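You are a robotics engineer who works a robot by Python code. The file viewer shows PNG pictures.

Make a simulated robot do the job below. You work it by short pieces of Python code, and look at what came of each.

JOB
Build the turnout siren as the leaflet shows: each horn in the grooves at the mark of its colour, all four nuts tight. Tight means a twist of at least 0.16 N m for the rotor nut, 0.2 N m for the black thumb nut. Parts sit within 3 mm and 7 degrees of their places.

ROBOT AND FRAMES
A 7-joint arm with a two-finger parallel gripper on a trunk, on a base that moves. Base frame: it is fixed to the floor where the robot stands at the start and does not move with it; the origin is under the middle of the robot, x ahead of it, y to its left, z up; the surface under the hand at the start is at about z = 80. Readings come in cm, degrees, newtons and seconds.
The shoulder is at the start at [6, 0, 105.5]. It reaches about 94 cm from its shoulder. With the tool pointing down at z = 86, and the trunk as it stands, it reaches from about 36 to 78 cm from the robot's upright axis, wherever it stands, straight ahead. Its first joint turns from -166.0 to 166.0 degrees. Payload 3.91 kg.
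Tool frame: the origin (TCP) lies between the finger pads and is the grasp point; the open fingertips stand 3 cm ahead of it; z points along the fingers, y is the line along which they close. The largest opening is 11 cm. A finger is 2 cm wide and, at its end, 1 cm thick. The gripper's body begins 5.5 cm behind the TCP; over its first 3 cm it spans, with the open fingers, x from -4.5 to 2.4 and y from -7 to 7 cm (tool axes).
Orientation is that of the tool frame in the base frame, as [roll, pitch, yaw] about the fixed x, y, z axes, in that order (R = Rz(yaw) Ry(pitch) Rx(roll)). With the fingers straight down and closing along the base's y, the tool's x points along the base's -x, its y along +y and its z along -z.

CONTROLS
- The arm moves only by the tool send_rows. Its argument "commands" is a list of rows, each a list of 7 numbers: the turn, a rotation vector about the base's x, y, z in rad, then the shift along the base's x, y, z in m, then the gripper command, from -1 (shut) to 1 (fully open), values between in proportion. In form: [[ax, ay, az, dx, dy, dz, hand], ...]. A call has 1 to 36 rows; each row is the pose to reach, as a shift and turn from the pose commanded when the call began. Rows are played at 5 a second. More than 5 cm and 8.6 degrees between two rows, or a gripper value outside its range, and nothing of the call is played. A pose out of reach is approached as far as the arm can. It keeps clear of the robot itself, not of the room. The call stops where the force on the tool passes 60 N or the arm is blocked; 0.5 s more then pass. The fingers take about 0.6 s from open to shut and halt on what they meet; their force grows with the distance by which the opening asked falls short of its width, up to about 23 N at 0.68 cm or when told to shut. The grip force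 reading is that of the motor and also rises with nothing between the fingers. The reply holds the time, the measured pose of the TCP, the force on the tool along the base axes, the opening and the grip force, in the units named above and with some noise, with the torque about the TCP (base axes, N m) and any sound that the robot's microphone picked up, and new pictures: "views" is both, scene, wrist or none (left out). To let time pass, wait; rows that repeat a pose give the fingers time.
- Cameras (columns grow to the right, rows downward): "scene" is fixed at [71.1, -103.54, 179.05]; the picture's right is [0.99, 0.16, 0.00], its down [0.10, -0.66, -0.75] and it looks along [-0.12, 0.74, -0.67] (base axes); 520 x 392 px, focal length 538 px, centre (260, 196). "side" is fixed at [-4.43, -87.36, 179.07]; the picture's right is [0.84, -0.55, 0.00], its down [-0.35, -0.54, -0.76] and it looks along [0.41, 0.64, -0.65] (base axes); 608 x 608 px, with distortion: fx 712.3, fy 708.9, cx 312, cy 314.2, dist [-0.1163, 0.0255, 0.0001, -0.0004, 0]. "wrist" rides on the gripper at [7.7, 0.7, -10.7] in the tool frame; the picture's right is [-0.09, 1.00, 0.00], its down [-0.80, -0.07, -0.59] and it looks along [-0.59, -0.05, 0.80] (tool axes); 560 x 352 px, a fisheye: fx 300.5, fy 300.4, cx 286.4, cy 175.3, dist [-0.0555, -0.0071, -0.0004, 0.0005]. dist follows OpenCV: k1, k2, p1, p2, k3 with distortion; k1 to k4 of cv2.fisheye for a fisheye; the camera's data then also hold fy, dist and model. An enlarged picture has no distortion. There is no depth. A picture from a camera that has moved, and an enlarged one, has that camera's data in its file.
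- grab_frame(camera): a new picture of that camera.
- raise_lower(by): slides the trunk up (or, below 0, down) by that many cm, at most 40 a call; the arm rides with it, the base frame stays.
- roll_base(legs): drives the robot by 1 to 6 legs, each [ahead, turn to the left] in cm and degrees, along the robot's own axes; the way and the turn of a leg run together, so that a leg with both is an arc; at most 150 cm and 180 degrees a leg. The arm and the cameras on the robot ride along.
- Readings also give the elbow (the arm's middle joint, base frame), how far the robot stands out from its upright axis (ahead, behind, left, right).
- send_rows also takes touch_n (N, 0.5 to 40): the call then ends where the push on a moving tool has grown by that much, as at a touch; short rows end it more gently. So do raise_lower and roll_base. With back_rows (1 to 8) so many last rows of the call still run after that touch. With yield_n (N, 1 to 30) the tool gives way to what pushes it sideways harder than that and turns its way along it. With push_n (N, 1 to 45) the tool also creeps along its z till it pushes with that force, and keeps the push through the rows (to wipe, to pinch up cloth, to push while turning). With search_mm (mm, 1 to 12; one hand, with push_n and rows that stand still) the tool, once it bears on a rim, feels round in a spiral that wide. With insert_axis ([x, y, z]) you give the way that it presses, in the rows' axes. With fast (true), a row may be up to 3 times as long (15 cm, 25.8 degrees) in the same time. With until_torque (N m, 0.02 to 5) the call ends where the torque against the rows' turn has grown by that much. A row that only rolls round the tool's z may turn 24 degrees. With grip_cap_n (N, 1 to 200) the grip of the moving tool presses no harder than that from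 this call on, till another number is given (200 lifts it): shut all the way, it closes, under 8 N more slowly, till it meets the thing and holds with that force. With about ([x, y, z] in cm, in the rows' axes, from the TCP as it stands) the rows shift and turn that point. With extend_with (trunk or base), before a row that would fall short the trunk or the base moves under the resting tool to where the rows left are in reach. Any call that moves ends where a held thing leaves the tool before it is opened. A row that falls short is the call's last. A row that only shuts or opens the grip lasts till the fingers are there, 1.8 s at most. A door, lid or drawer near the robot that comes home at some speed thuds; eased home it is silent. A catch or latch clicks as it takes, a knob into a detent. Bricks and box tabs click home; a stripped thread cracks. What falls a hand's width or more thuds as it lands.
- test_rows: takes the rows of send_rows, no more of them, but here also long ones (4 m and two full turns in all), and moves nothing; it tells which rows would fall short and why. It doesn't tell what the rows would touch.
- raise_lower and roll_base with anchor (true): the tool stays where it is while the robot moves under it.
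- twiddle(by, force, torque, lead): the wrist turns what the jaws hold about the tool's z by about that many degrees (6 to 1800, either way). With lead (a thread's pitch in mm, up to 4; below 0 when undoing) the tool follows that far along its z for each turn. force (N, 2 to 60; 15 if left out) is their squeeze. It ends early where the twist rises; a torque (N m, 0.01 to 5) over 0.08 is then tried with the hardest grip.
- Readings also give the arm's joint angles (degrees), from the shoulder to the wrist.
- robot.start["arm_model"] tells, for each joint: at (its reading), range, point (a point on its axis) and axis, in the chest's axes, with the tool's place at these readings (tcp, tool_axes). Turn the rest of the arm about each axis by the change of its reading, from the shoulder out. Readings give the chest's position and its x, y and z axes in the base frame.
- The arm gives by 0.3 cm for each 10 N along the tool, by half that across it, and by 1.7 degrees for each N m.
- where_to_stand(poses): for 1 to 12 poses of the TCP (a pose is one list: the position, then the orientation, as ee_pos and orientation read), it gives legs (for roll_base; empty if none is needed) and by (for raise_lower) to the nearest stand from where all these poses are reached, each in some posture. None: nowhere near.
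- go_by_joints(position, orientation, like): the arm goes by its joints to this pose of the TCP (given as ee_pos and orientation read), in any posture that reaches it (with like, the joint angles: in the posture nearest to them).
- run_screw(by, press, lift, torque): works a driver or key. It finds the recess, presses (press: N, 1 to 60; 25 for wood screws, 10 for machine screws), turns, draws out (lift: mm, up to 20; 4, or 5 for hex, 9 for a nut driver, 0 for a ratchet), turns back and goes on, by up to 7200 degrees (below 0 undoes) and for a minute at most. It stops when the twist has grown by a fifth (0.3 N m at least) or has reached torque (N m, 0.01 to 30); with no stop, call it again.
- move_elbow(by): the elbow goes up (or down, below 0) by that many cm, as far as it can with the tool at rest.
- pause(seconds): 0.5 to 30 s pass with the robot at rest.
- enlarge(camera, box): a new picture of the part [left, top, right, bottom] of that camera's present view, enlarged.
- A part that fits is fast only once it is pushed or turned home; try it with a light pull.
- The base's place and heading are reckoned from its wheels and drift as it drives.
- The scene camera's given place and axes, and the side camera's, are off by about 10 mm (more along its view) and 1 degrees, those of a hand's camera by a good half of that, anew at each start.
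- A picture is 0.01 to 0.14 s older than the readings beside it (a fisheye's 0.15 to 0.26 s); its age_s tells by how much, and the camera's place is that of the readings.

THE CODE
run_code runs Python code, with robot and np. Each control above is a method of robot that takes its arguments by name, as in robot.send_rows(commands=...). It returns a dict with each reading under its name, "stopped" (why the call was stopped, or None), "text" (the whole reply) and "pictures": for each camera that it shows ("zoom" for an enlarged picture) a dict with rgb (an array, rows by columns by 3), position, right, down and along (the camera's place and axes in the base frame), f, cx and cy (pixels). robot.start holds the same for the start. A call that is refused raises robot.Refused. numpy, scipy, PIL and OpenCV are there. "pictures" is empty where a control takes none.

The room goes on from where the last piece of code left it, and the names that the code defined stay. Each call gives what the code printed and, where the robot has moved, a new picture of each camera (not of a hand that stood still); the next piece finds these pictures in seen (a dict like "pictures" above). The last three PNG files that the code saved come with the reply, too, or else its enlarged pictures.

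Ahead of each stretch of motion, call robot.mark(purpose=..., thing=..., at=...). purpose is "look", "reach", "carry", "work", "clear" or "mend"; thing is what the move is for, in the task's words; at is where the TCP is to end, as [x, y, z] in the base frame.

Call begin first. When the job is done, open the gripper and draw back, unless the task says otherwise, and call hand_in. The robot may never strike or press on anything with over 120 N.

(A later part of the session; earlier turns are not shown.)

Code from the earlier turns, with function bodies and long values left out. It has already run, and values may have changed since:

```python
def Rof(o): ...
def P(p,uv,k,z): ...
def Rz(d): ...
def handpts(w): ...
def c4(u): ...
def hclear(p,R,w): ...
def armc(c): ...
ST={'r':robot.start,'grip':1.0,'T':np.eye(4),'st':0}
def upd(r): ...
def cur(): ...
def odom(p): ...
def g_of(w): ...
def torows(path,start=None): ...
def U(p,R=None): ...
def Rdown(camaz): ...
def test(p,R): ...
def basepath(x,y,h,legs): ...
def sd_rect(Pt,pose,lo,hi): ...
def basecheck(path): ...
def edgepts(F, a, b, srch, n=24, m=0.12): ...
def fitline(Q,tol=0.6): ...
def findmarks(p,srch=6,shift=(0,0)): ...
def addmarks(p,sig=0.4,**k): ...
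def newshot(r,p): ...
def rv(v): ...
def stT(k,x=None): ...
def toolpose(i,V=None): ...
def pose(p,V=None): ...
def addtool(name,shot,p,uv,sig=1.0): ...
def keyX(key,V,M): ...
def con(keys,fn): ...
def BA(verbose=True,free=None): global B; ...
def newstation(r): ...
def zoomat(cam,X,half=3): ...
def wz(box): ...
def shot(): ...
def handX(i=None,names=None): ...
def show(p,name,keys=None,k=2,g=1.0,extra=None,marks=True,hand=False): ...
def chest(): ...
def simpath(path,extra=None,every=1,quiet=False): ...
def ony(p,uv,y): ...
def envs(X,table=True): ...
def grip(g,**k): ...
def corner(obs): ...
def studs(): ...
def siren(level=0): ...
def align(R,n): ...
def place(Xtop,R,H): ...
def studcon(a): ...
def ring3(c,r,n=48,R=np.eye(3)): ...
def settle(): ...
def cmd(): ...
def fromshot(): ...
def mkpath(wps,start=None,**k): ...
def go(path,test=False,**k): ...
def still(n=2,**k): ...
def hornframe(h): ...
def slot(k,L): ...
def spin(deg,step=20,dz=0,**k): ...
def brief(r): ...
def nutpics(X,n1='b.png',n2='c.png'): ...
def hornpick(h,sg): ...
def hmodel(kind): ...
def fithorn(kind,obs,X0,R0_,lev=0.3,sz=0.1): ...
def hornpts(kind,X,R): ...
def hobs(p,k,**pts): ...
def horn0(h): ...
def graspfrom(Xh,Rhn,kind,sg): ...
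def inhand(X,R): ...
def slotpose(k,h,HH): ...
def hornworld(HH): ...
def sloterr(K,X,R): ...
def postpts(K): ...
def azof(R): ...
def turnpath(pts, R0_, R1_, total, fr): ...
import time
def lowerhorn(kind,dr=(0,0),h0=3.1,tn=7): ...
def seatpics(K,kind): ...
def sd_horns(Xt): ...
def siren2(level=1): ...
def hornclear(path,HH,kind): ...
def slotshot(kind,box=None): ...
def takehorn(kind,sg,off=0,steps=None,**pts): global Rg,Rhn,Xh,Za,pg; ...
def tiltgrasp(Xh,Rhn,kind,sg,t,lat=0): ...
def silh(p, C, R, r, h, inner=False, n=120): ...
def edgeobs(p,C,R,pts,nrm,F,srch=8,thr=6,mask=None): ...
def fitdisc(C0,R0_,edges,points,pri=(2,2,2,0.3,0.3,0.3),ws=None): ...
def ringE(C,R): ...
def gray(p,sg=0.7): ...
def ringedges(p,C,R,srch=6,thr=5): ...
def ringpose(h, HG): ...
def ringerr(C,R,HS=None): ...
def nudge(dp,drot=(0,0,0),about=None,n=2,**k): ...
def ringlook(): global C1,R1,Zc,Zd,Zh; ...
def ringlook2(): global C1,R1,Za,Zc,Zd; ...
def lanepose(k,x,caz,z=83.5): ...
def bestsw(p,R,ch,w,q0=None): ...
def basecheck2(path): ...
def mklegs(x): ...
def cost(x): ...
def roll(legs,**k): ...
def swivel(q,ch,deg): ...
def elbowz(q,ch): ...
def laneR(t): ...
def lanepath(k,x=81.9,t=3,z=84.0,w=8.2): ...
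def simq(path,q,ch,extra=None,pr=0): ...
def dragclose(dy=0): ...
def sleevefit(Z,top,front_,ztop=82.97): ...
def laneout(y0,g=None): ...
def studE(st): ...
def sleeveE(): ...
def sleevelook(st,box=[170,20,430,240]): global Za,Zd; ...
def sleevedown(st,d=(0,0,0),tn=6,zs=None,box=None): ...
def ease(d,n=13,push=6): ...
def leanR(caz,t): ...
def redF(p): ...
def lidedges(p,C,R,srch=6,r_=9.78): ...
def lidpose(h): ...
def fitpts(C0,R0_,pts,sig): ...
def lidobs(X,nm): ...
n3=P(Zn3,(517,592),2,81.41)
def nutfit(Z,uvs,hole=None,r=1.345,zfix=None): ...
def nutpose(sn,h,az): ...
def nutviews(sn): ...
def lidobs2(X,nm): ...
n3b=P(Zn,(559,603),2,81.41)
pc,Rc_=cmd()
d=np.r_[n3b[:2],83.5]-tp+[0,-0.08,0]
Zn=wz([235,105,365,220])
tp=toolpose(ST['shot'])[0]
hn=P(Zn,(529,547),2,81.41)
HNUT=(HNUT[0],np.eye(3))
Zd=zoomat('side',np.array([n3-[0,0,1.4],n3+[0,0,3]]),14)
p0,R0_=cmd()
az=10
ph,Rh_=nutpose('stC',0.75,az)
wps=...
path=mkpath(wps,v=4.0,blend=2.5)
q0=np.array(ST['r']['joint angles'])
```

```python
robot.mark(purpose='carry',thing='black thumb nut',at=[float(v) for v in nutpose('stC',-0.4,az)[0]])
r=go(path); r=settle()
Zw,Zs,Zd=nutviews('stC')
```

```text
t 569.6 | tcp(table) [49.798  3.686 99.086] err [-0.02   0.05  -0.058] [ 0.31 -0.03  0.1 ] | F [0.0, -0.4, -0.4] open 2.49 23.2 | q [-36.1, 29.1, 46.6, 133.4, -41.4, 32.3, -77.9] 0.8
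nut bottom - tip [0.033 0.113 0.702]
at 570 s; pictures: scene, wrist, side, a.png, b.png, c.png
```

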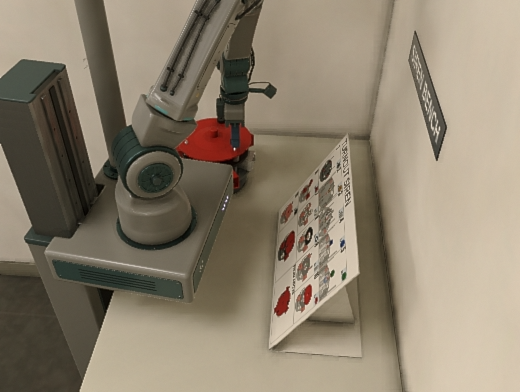

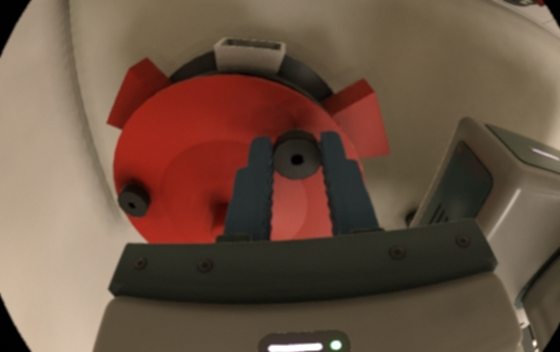

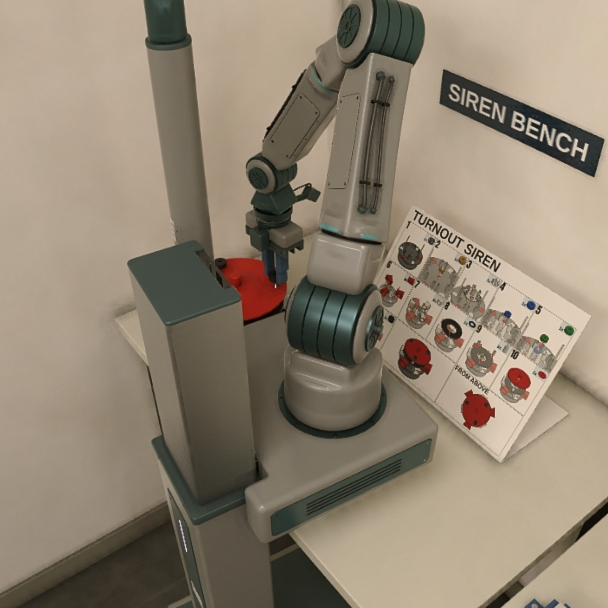

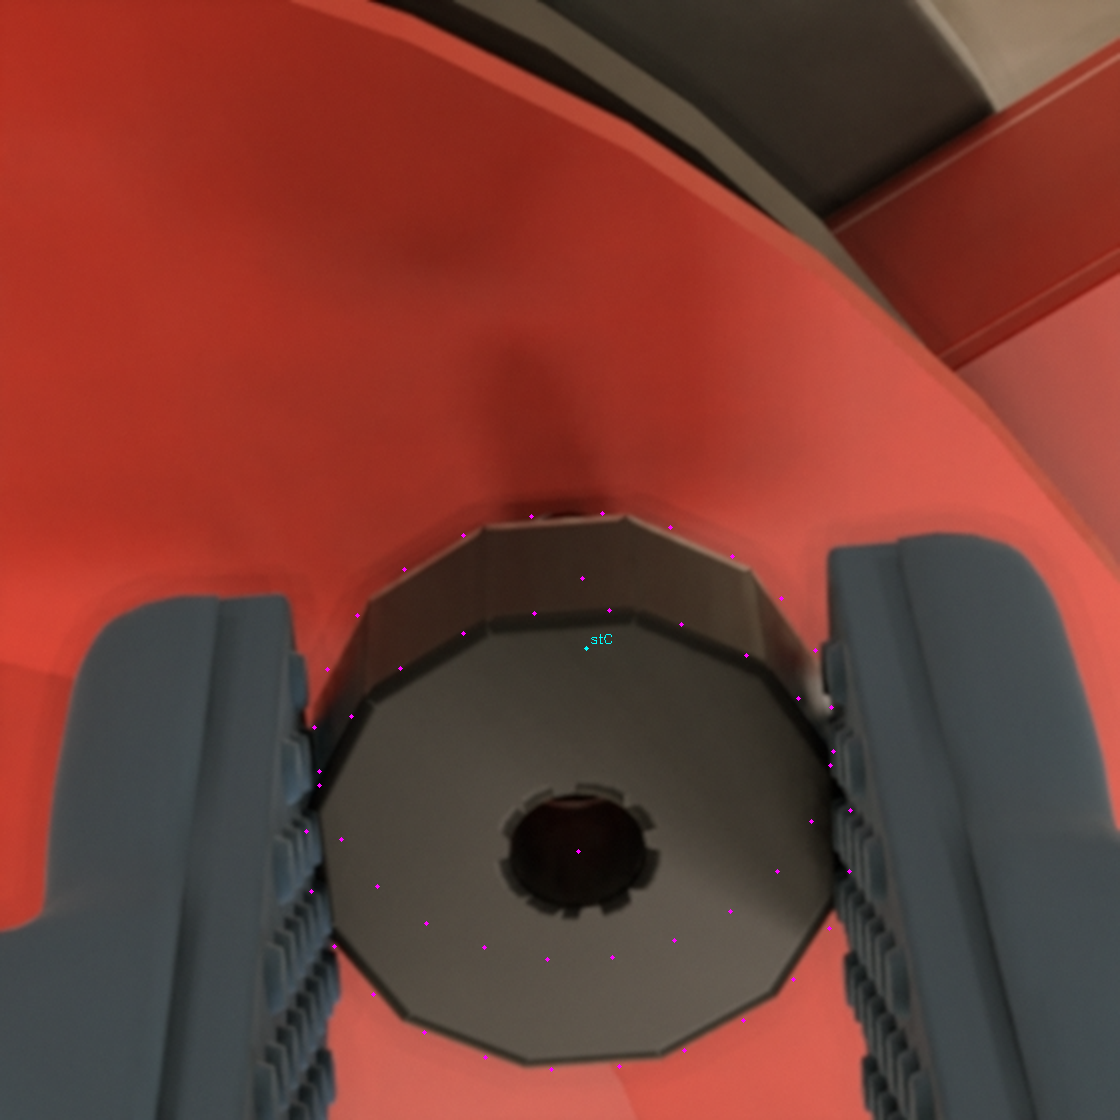

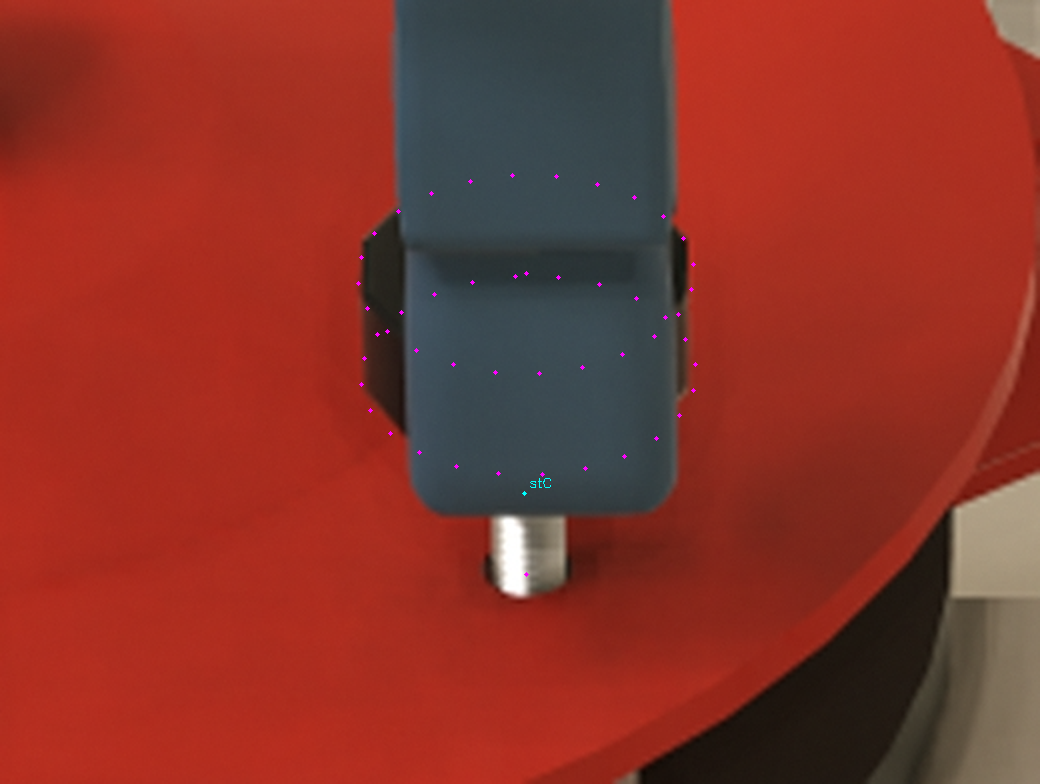

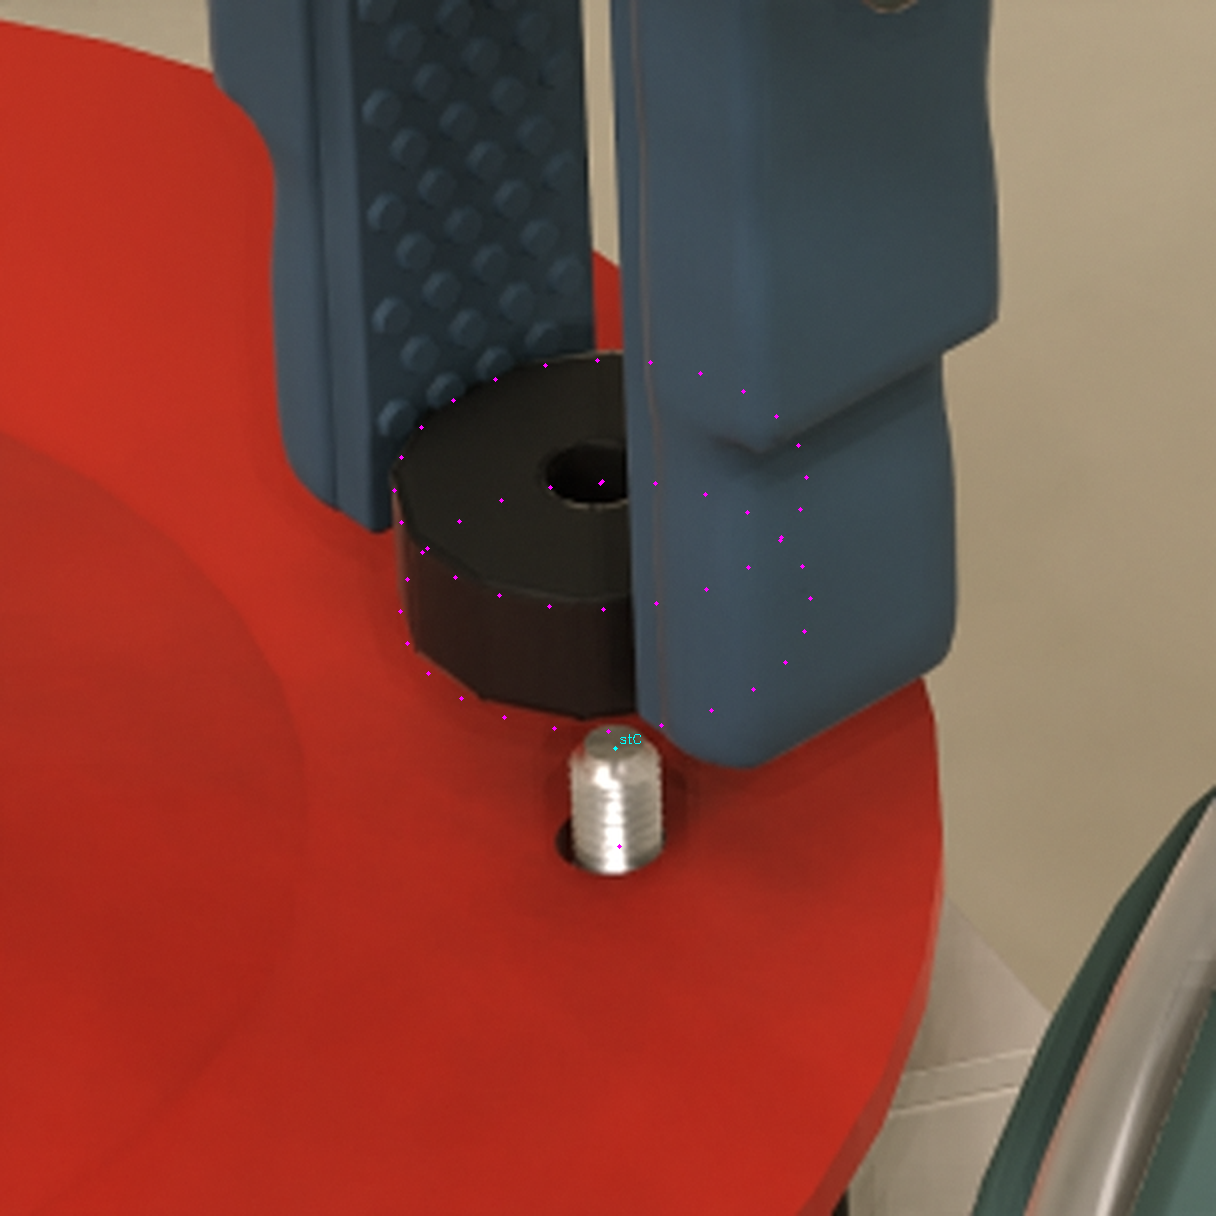

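```python
HNUT=(np.array([-0.135,0.008,2.16]),np.eye(3))
p,Rr=cmd(); d=np.array([0.0,-0.11,0])
path=[(p+d*f+[0,0,-z],Rr,-1) for f,z in ((0.8,0.15),(1,0.4),(1,0.62),(1,0.82),(1,1.0),(1,1.15),(1,1.3),(1,1.45))]
r=go(path,touch_n=3); time.sleep(0.3); shot()
Zw,Zs,Zd=nutviews('stC')
```

```text
t 571.8 | tcp(table) [49.814  3.634 98.296] err [0.    0.11  0.602] [ 0.21 -0.05 -0.  ] | F [0.1, 0.2, 0.7] open 2.44 22.2 | q [-37.4, 30.0, 45.0, 133.8, -43.0, 31.1, -76.4] 0.8
   ["stopped in row 6: the force on the tool changed by as much as was asked; the commanded pose now lies on the row's line, as far along as the tool got"]
nut bottom - tip [ 0.057  0.003 -0.126]
at 572 s; pictures: scene, wrist, side, a.png, b.png, c.png
```

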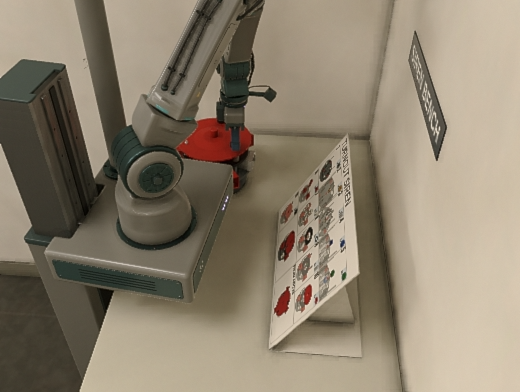

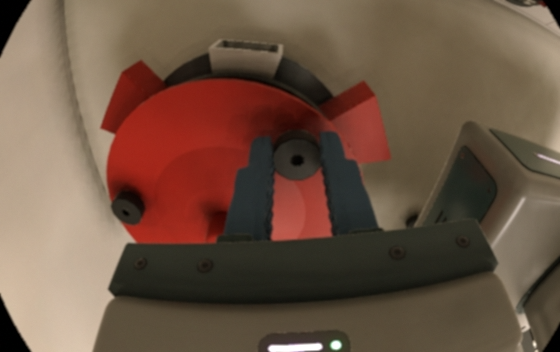

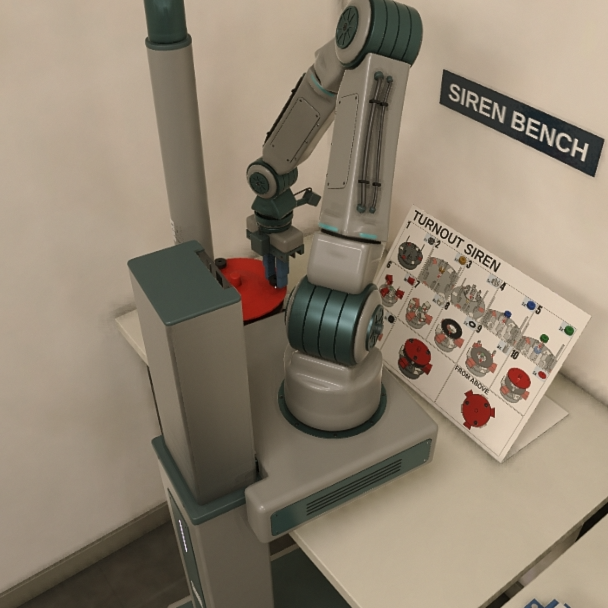

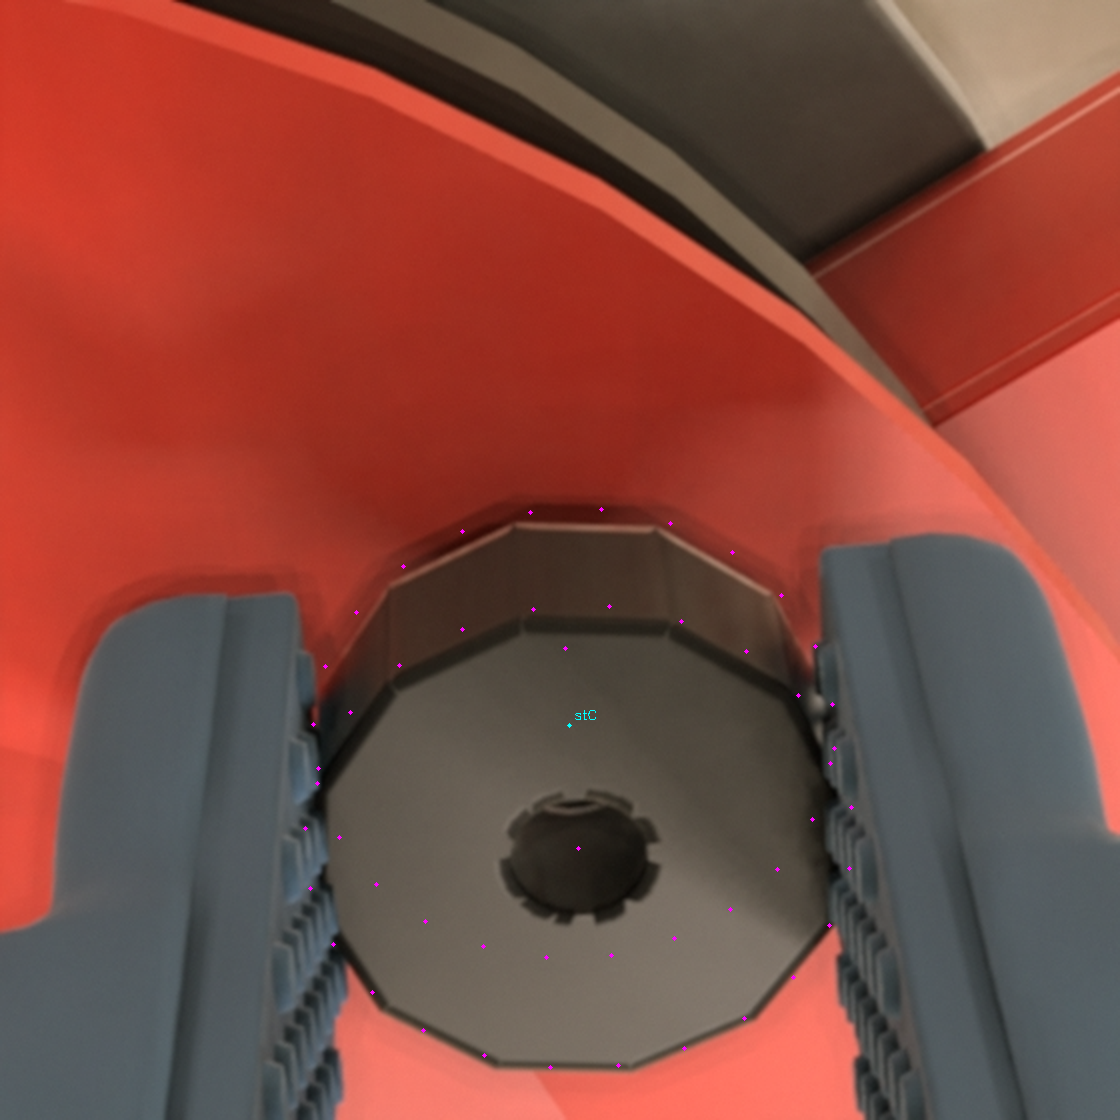

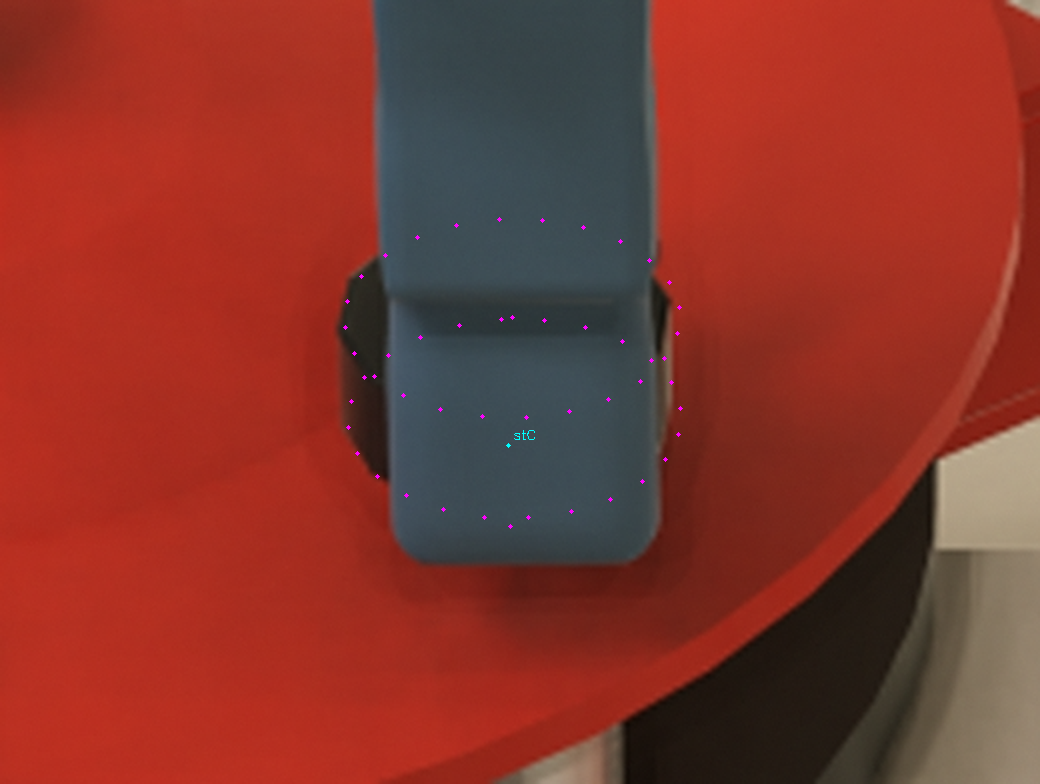

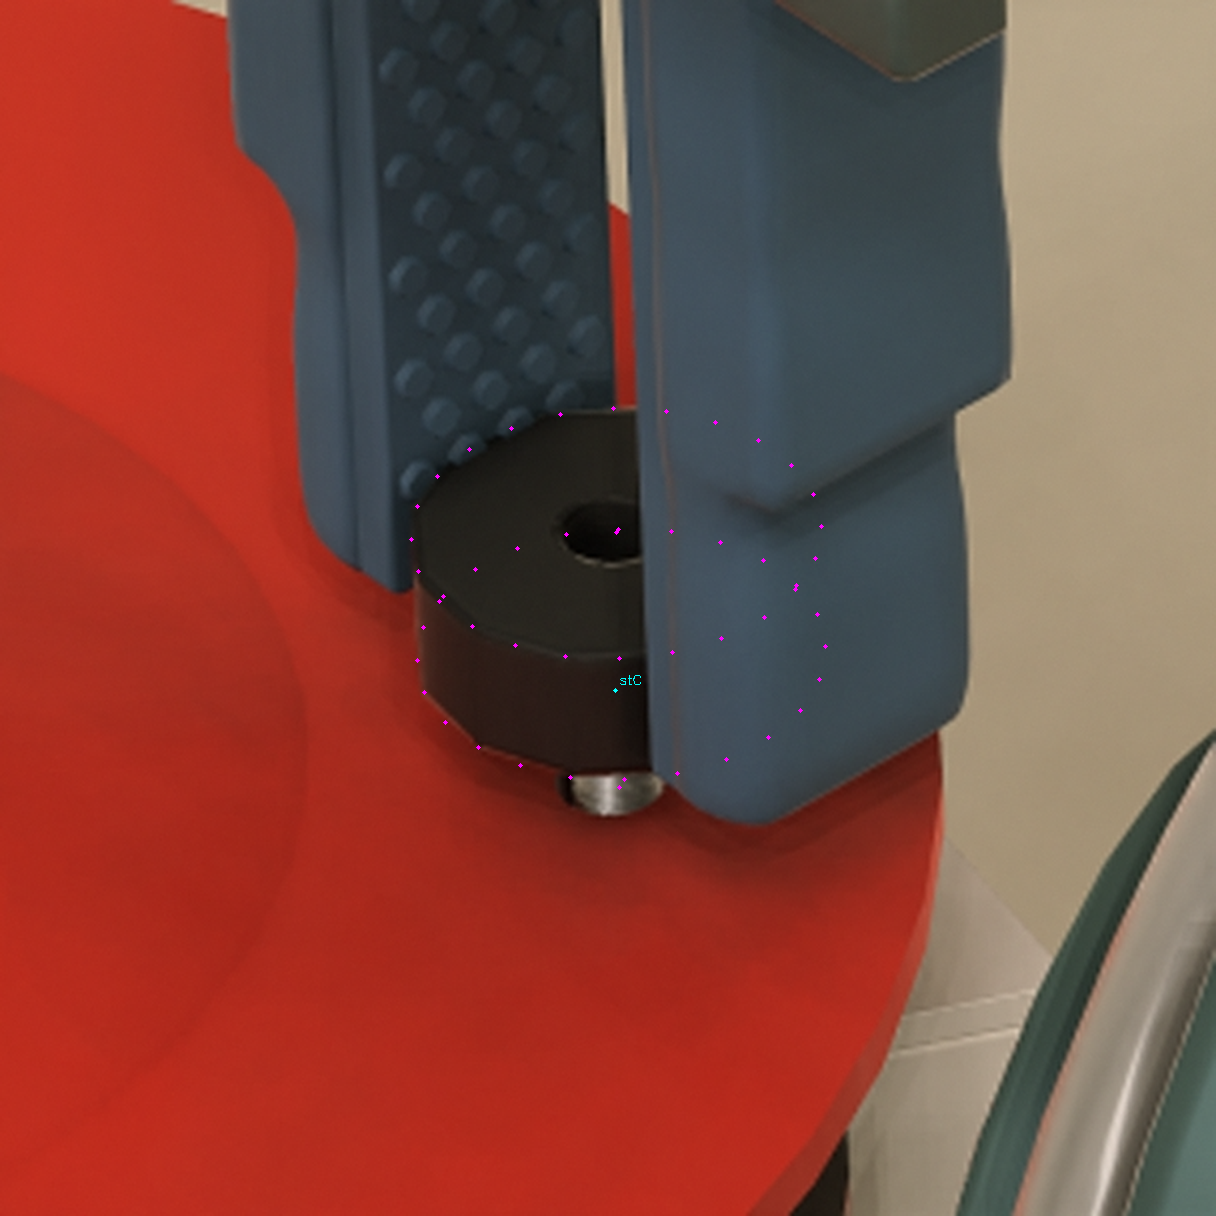

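```python
print([l for l in ST['r']['text'].split('\n') if 'allow' in l])
robot.mark(purpose='work',thing='black thumb nut',at=[float(v) for v in nutpose('stC',-0.84,az)[0]])
ab=[float(v) for v in Rof(ST['r']['orientation'])@np.array([-0.15,0.0,0])]
r=spin(230,step=8.3,push_n=4,until_torque=0.12,about=ab); time.sleep(0.3); shot()
Zw,Zs,Zd=nutviews('stC')
```

```text
["joints allow a turn about the tool's z of: [320.0, -120.0]"]
['time: 577.8', 'orientation: [179.7, 0.1, 139.2]', 'wrist_force: [-1.0, 2.6, 4.2]', 'wrist_torque: [0.0, 0.06, 0.01]', 'opening: 2.44', 'finger_force: 22.9', 'joint angles: [-89.6, 23.9, -14.1, 133.9, 14.0, 23.2, 100.3]', "joints allow a turn about the tool's z of: [90.0, -350.0]"]
nut bottom - tip [ 0.016  0.05  -0.459]
at 578 s; pictures: scene, wrist, side, a.png, b.png, c.png
```

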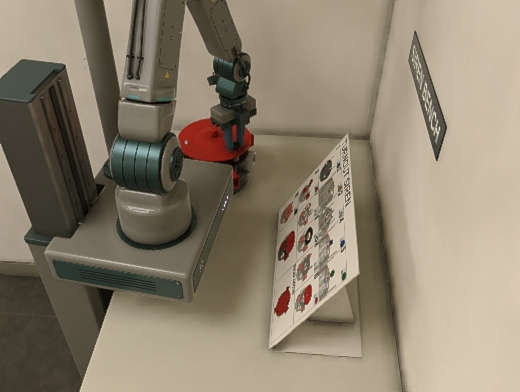

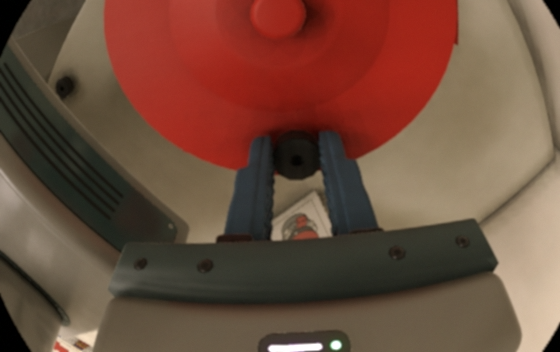

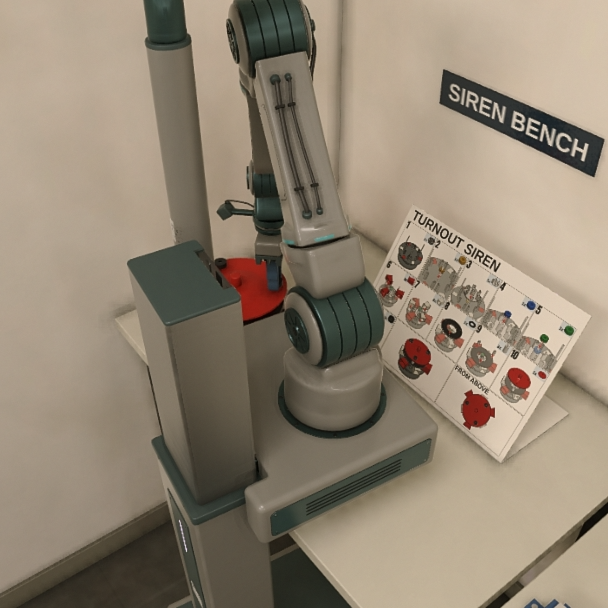

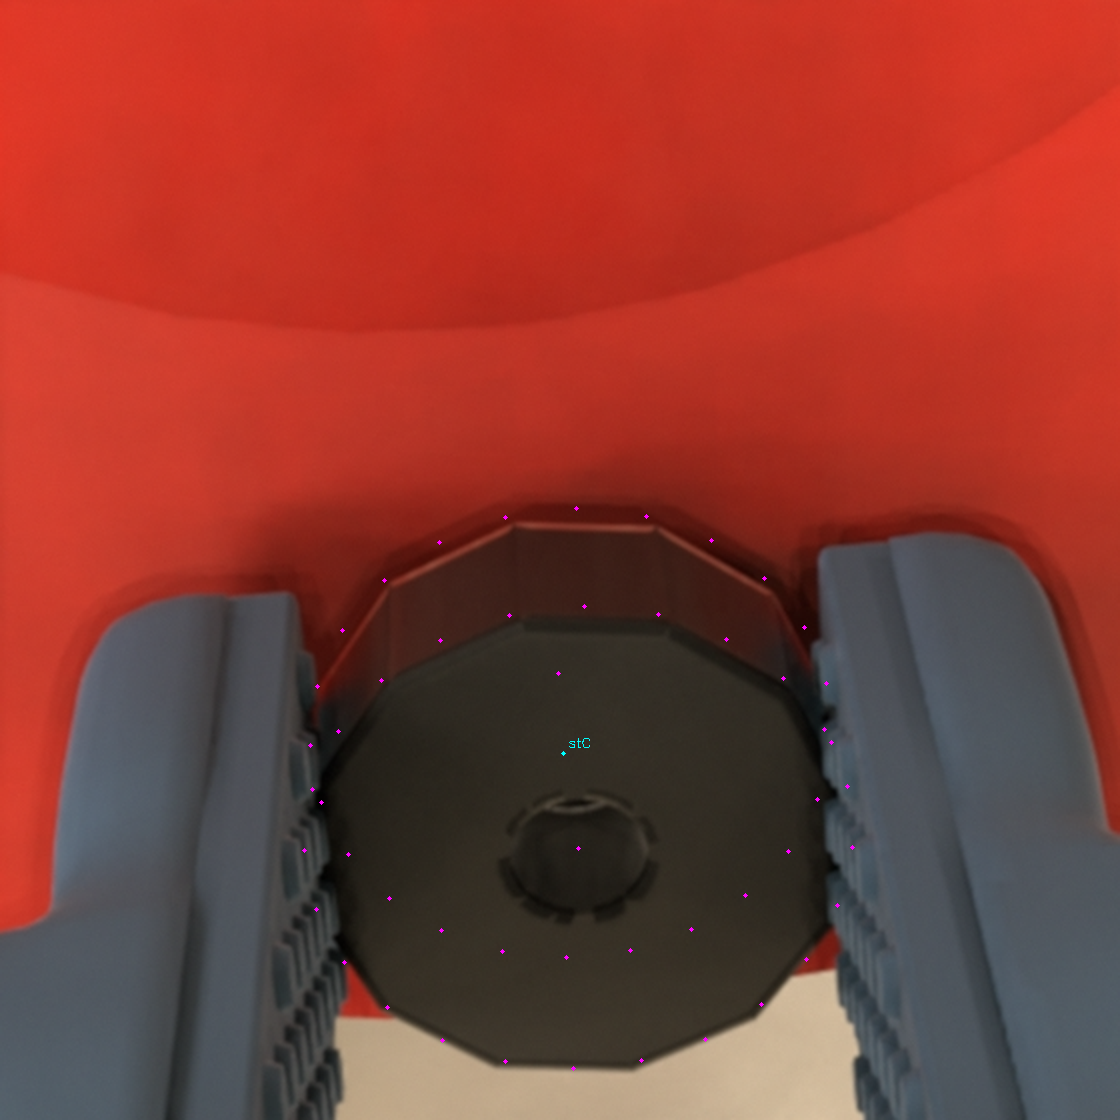

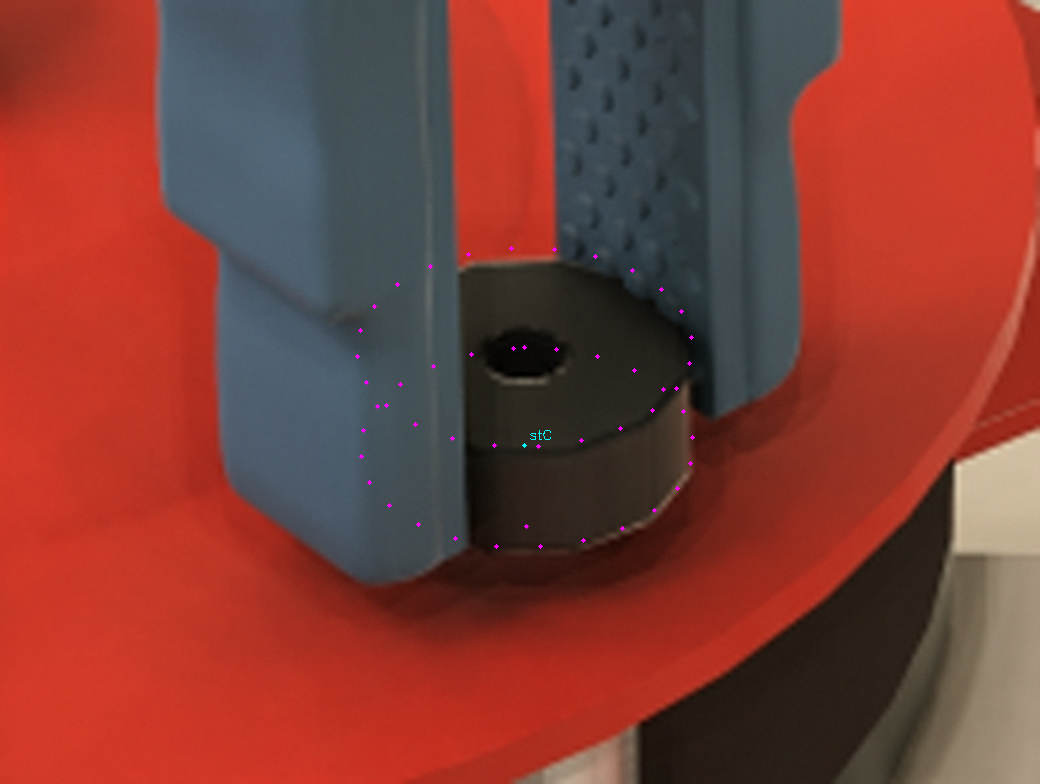

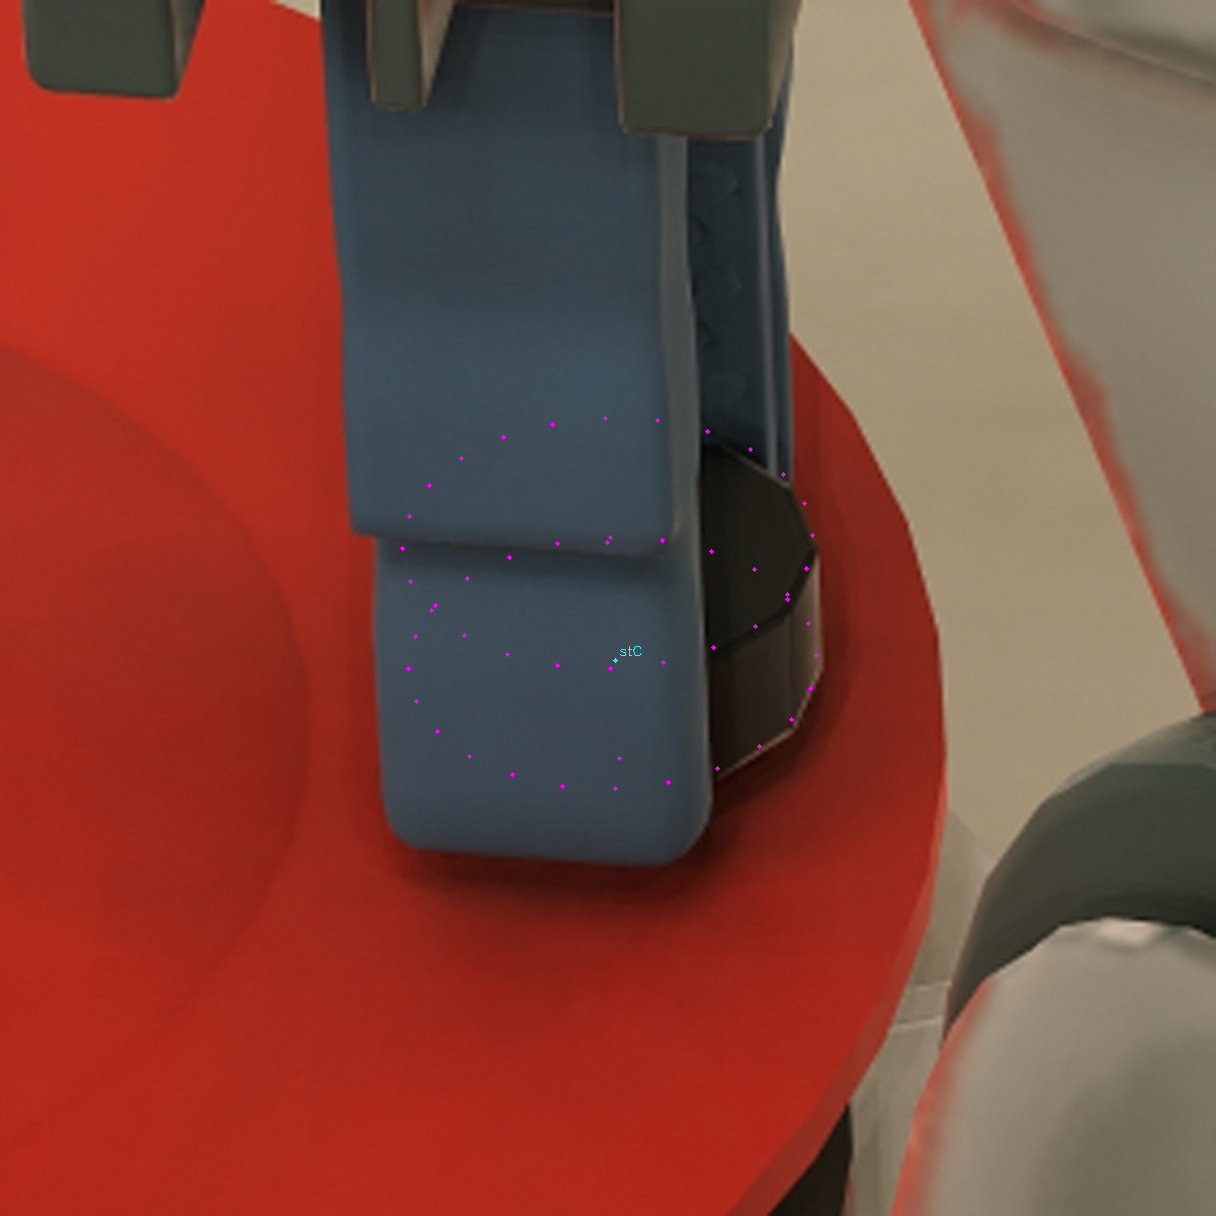

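```python
Rt=Rof(ST['r']['orientation']); z=Rt[:,2]; sh=(Rt@np.array([-0.16,0,-0.1])+np.array([-0.01,0.02,0]))/100; g=g_of(3.6)
rows=[[0,0,0,0,0,0,g],list(map(float,np.r_[-z*np.radians(6),sh,g]))]+[list(map(float,np.r_[-z*np.radians(a),sh,g])) for a in (22,44,66,88,110,132,150,160)]
r=upd(robot.send_rows(commands=rows)); ST['grip']=g; ST['cmd']=None; brief(r); time.sleep(0.4); shot()
HNUT=(np.array([0,0,2.22]),np.eye(3))
Zw,Zs,Zd=nutviews('stC')
```

```text
['time: 580.9', 'orientation: [-179.8, -0.1, -60.3]', 'wrist_force: [0.2, 1.0, 0.7]', 'wrist_torque: [0.01, 0.0, 0.01]', 'opening: 3.6', 'finger_force: 0.0', 'joint angles: [-52.6, 25.7, 27.4, 133.9, -28.1, 25.5, -20.5]', "joints allow a turn about the tool's z of: [250.0, -190.0]"]
nut bottom - tip [ 0.106 -0.107 -0.611]
at 581 s; pictures: scene, wrist, side, a.png, b.png, c.png
```

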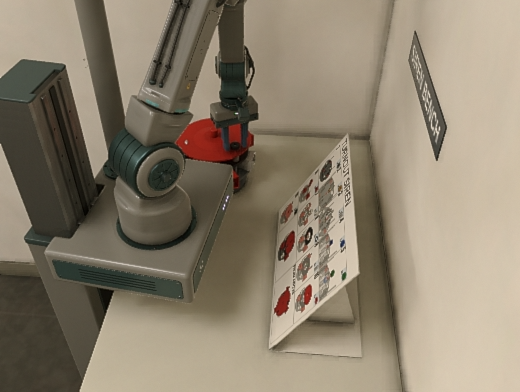

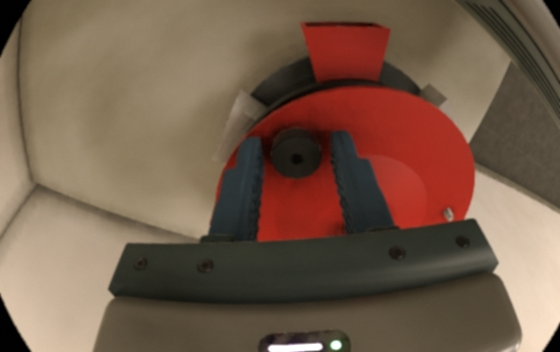

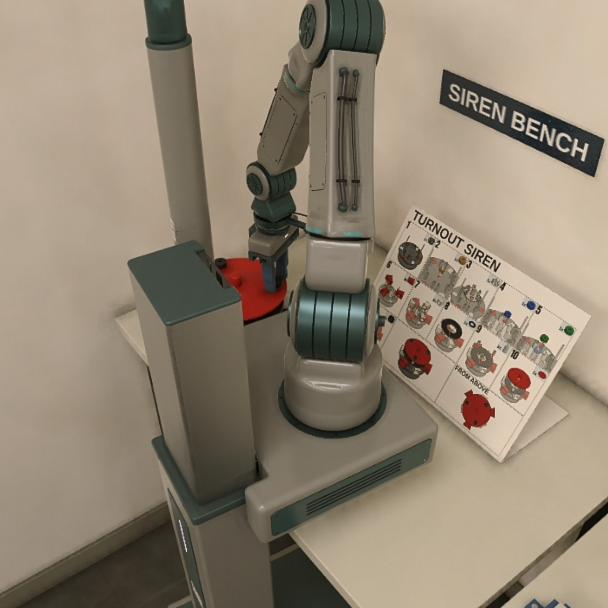

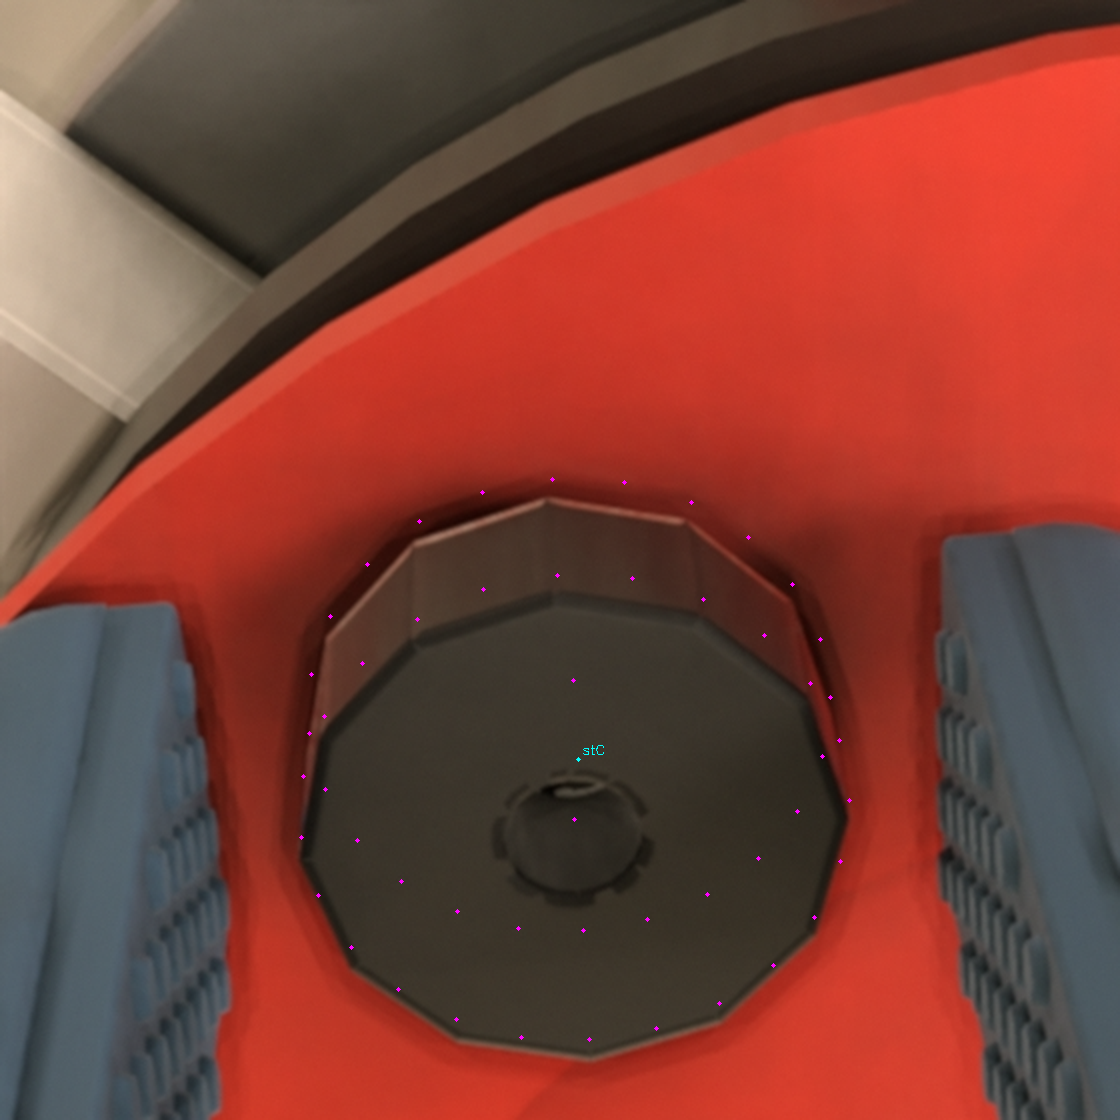

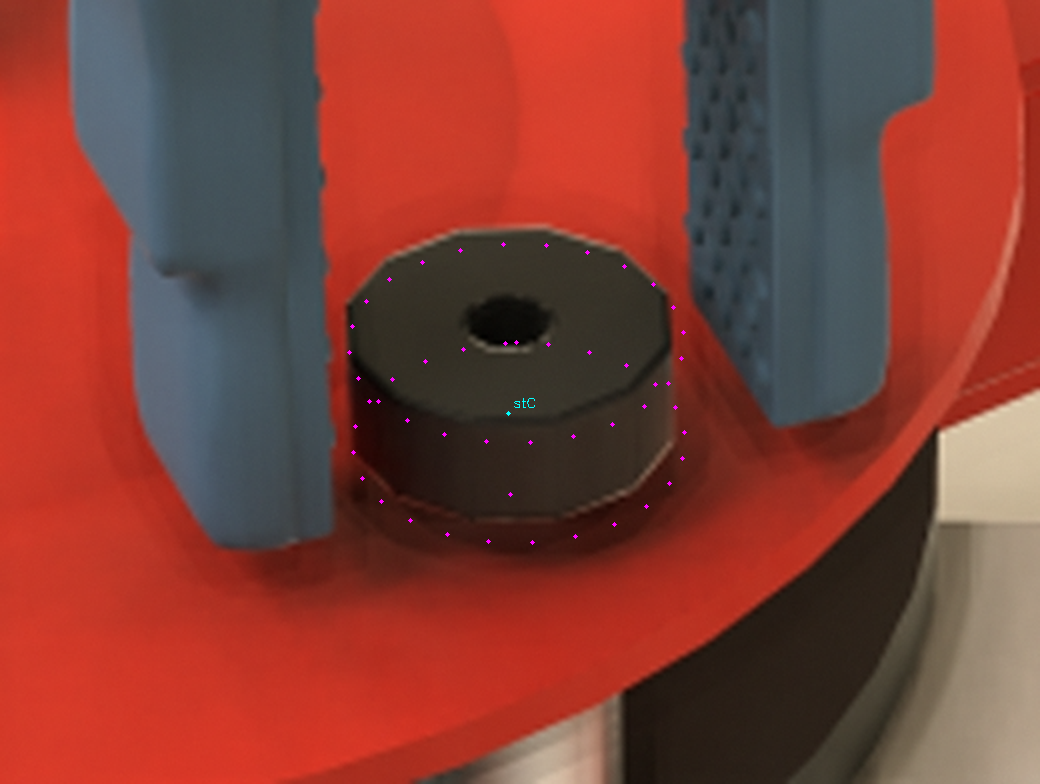

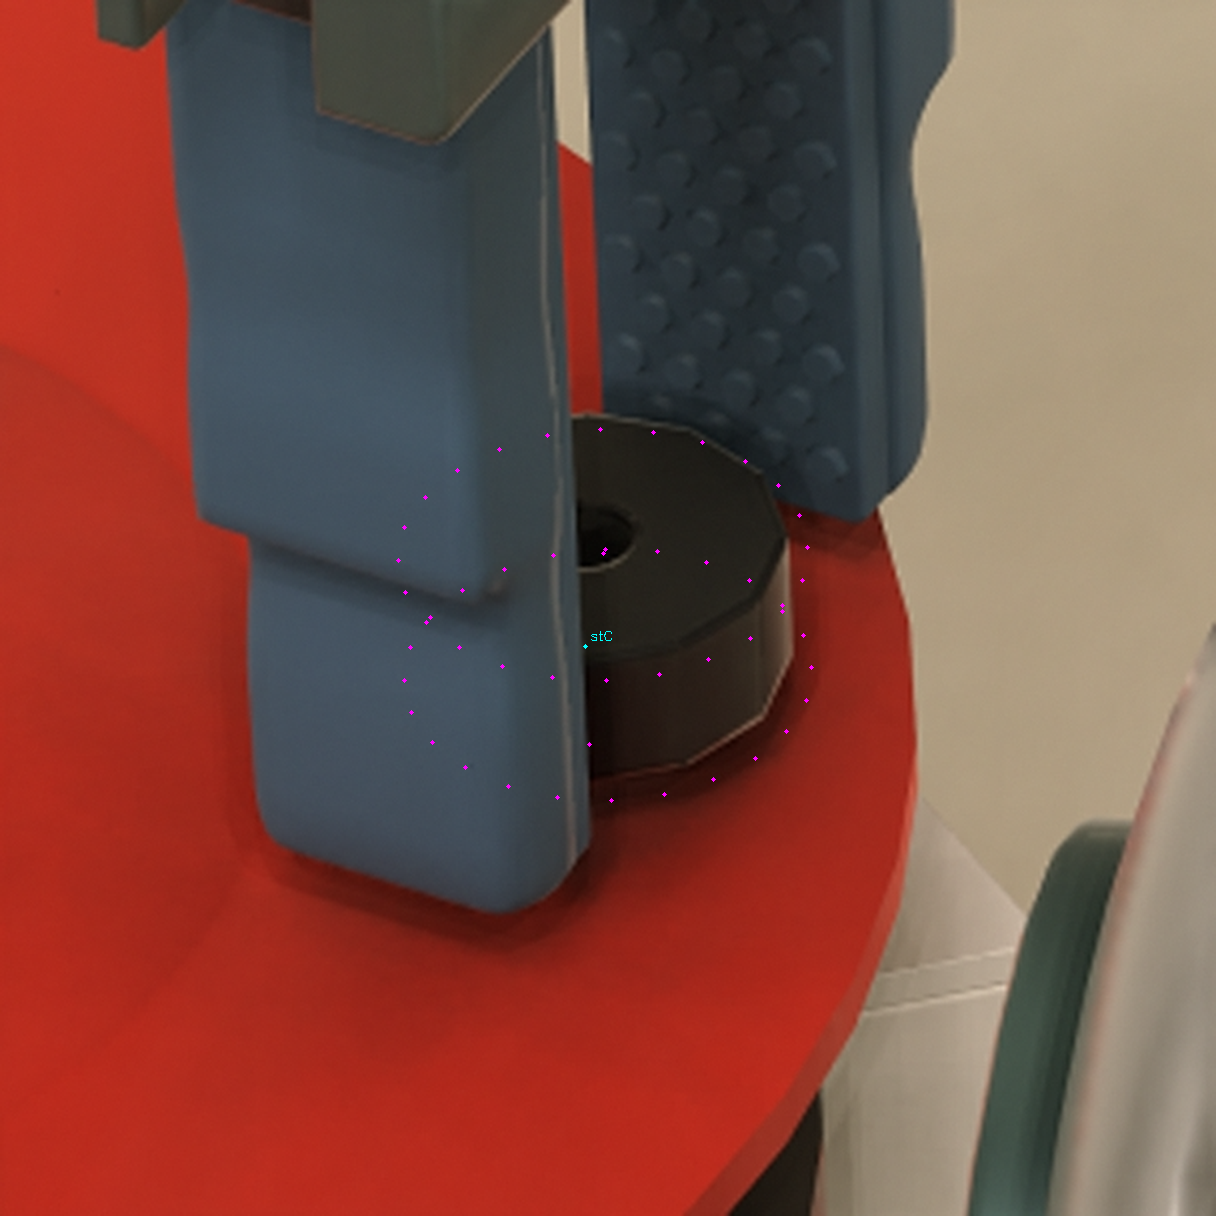

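```python
r=upd(robot.twiddle(by=1800,force=15,torque=0.3,lead=1.0)); ST['cmd']=None; brief(r); print(r['stopped']); time.sleep(0.3); shot()
Zw,Zs,Zd=nutviews('stC')
```

```text
['time: 655.7', 'orientation: [-179.8, 0.1, 103.0]', 'wrist_force: [-1.1, -0.2, 0.5]', 'mean force: [0.03, -0.05, 0.1]', 'wrist_torque: [-0.01, -0.02, -0.03]', 'opening: 4.09', 'finger_force: 0.1', 'joint angles: [-95.1, 25.5, -20.9, 133.6, 22.1, 24.3, 128.6]', 'fingers rolled: 1270.0', 'strokes: 9', 'stopped: it turns too hard, or the strokes slip, at about 0.22 N m']
it turns too hard, or the strokes slip, at about 0.22 N m
nut bottom - tip [-0.066  0.016 -1.007]
at 656 s; pictures: scene, wrist, side, a.png, b.png, c.png
```

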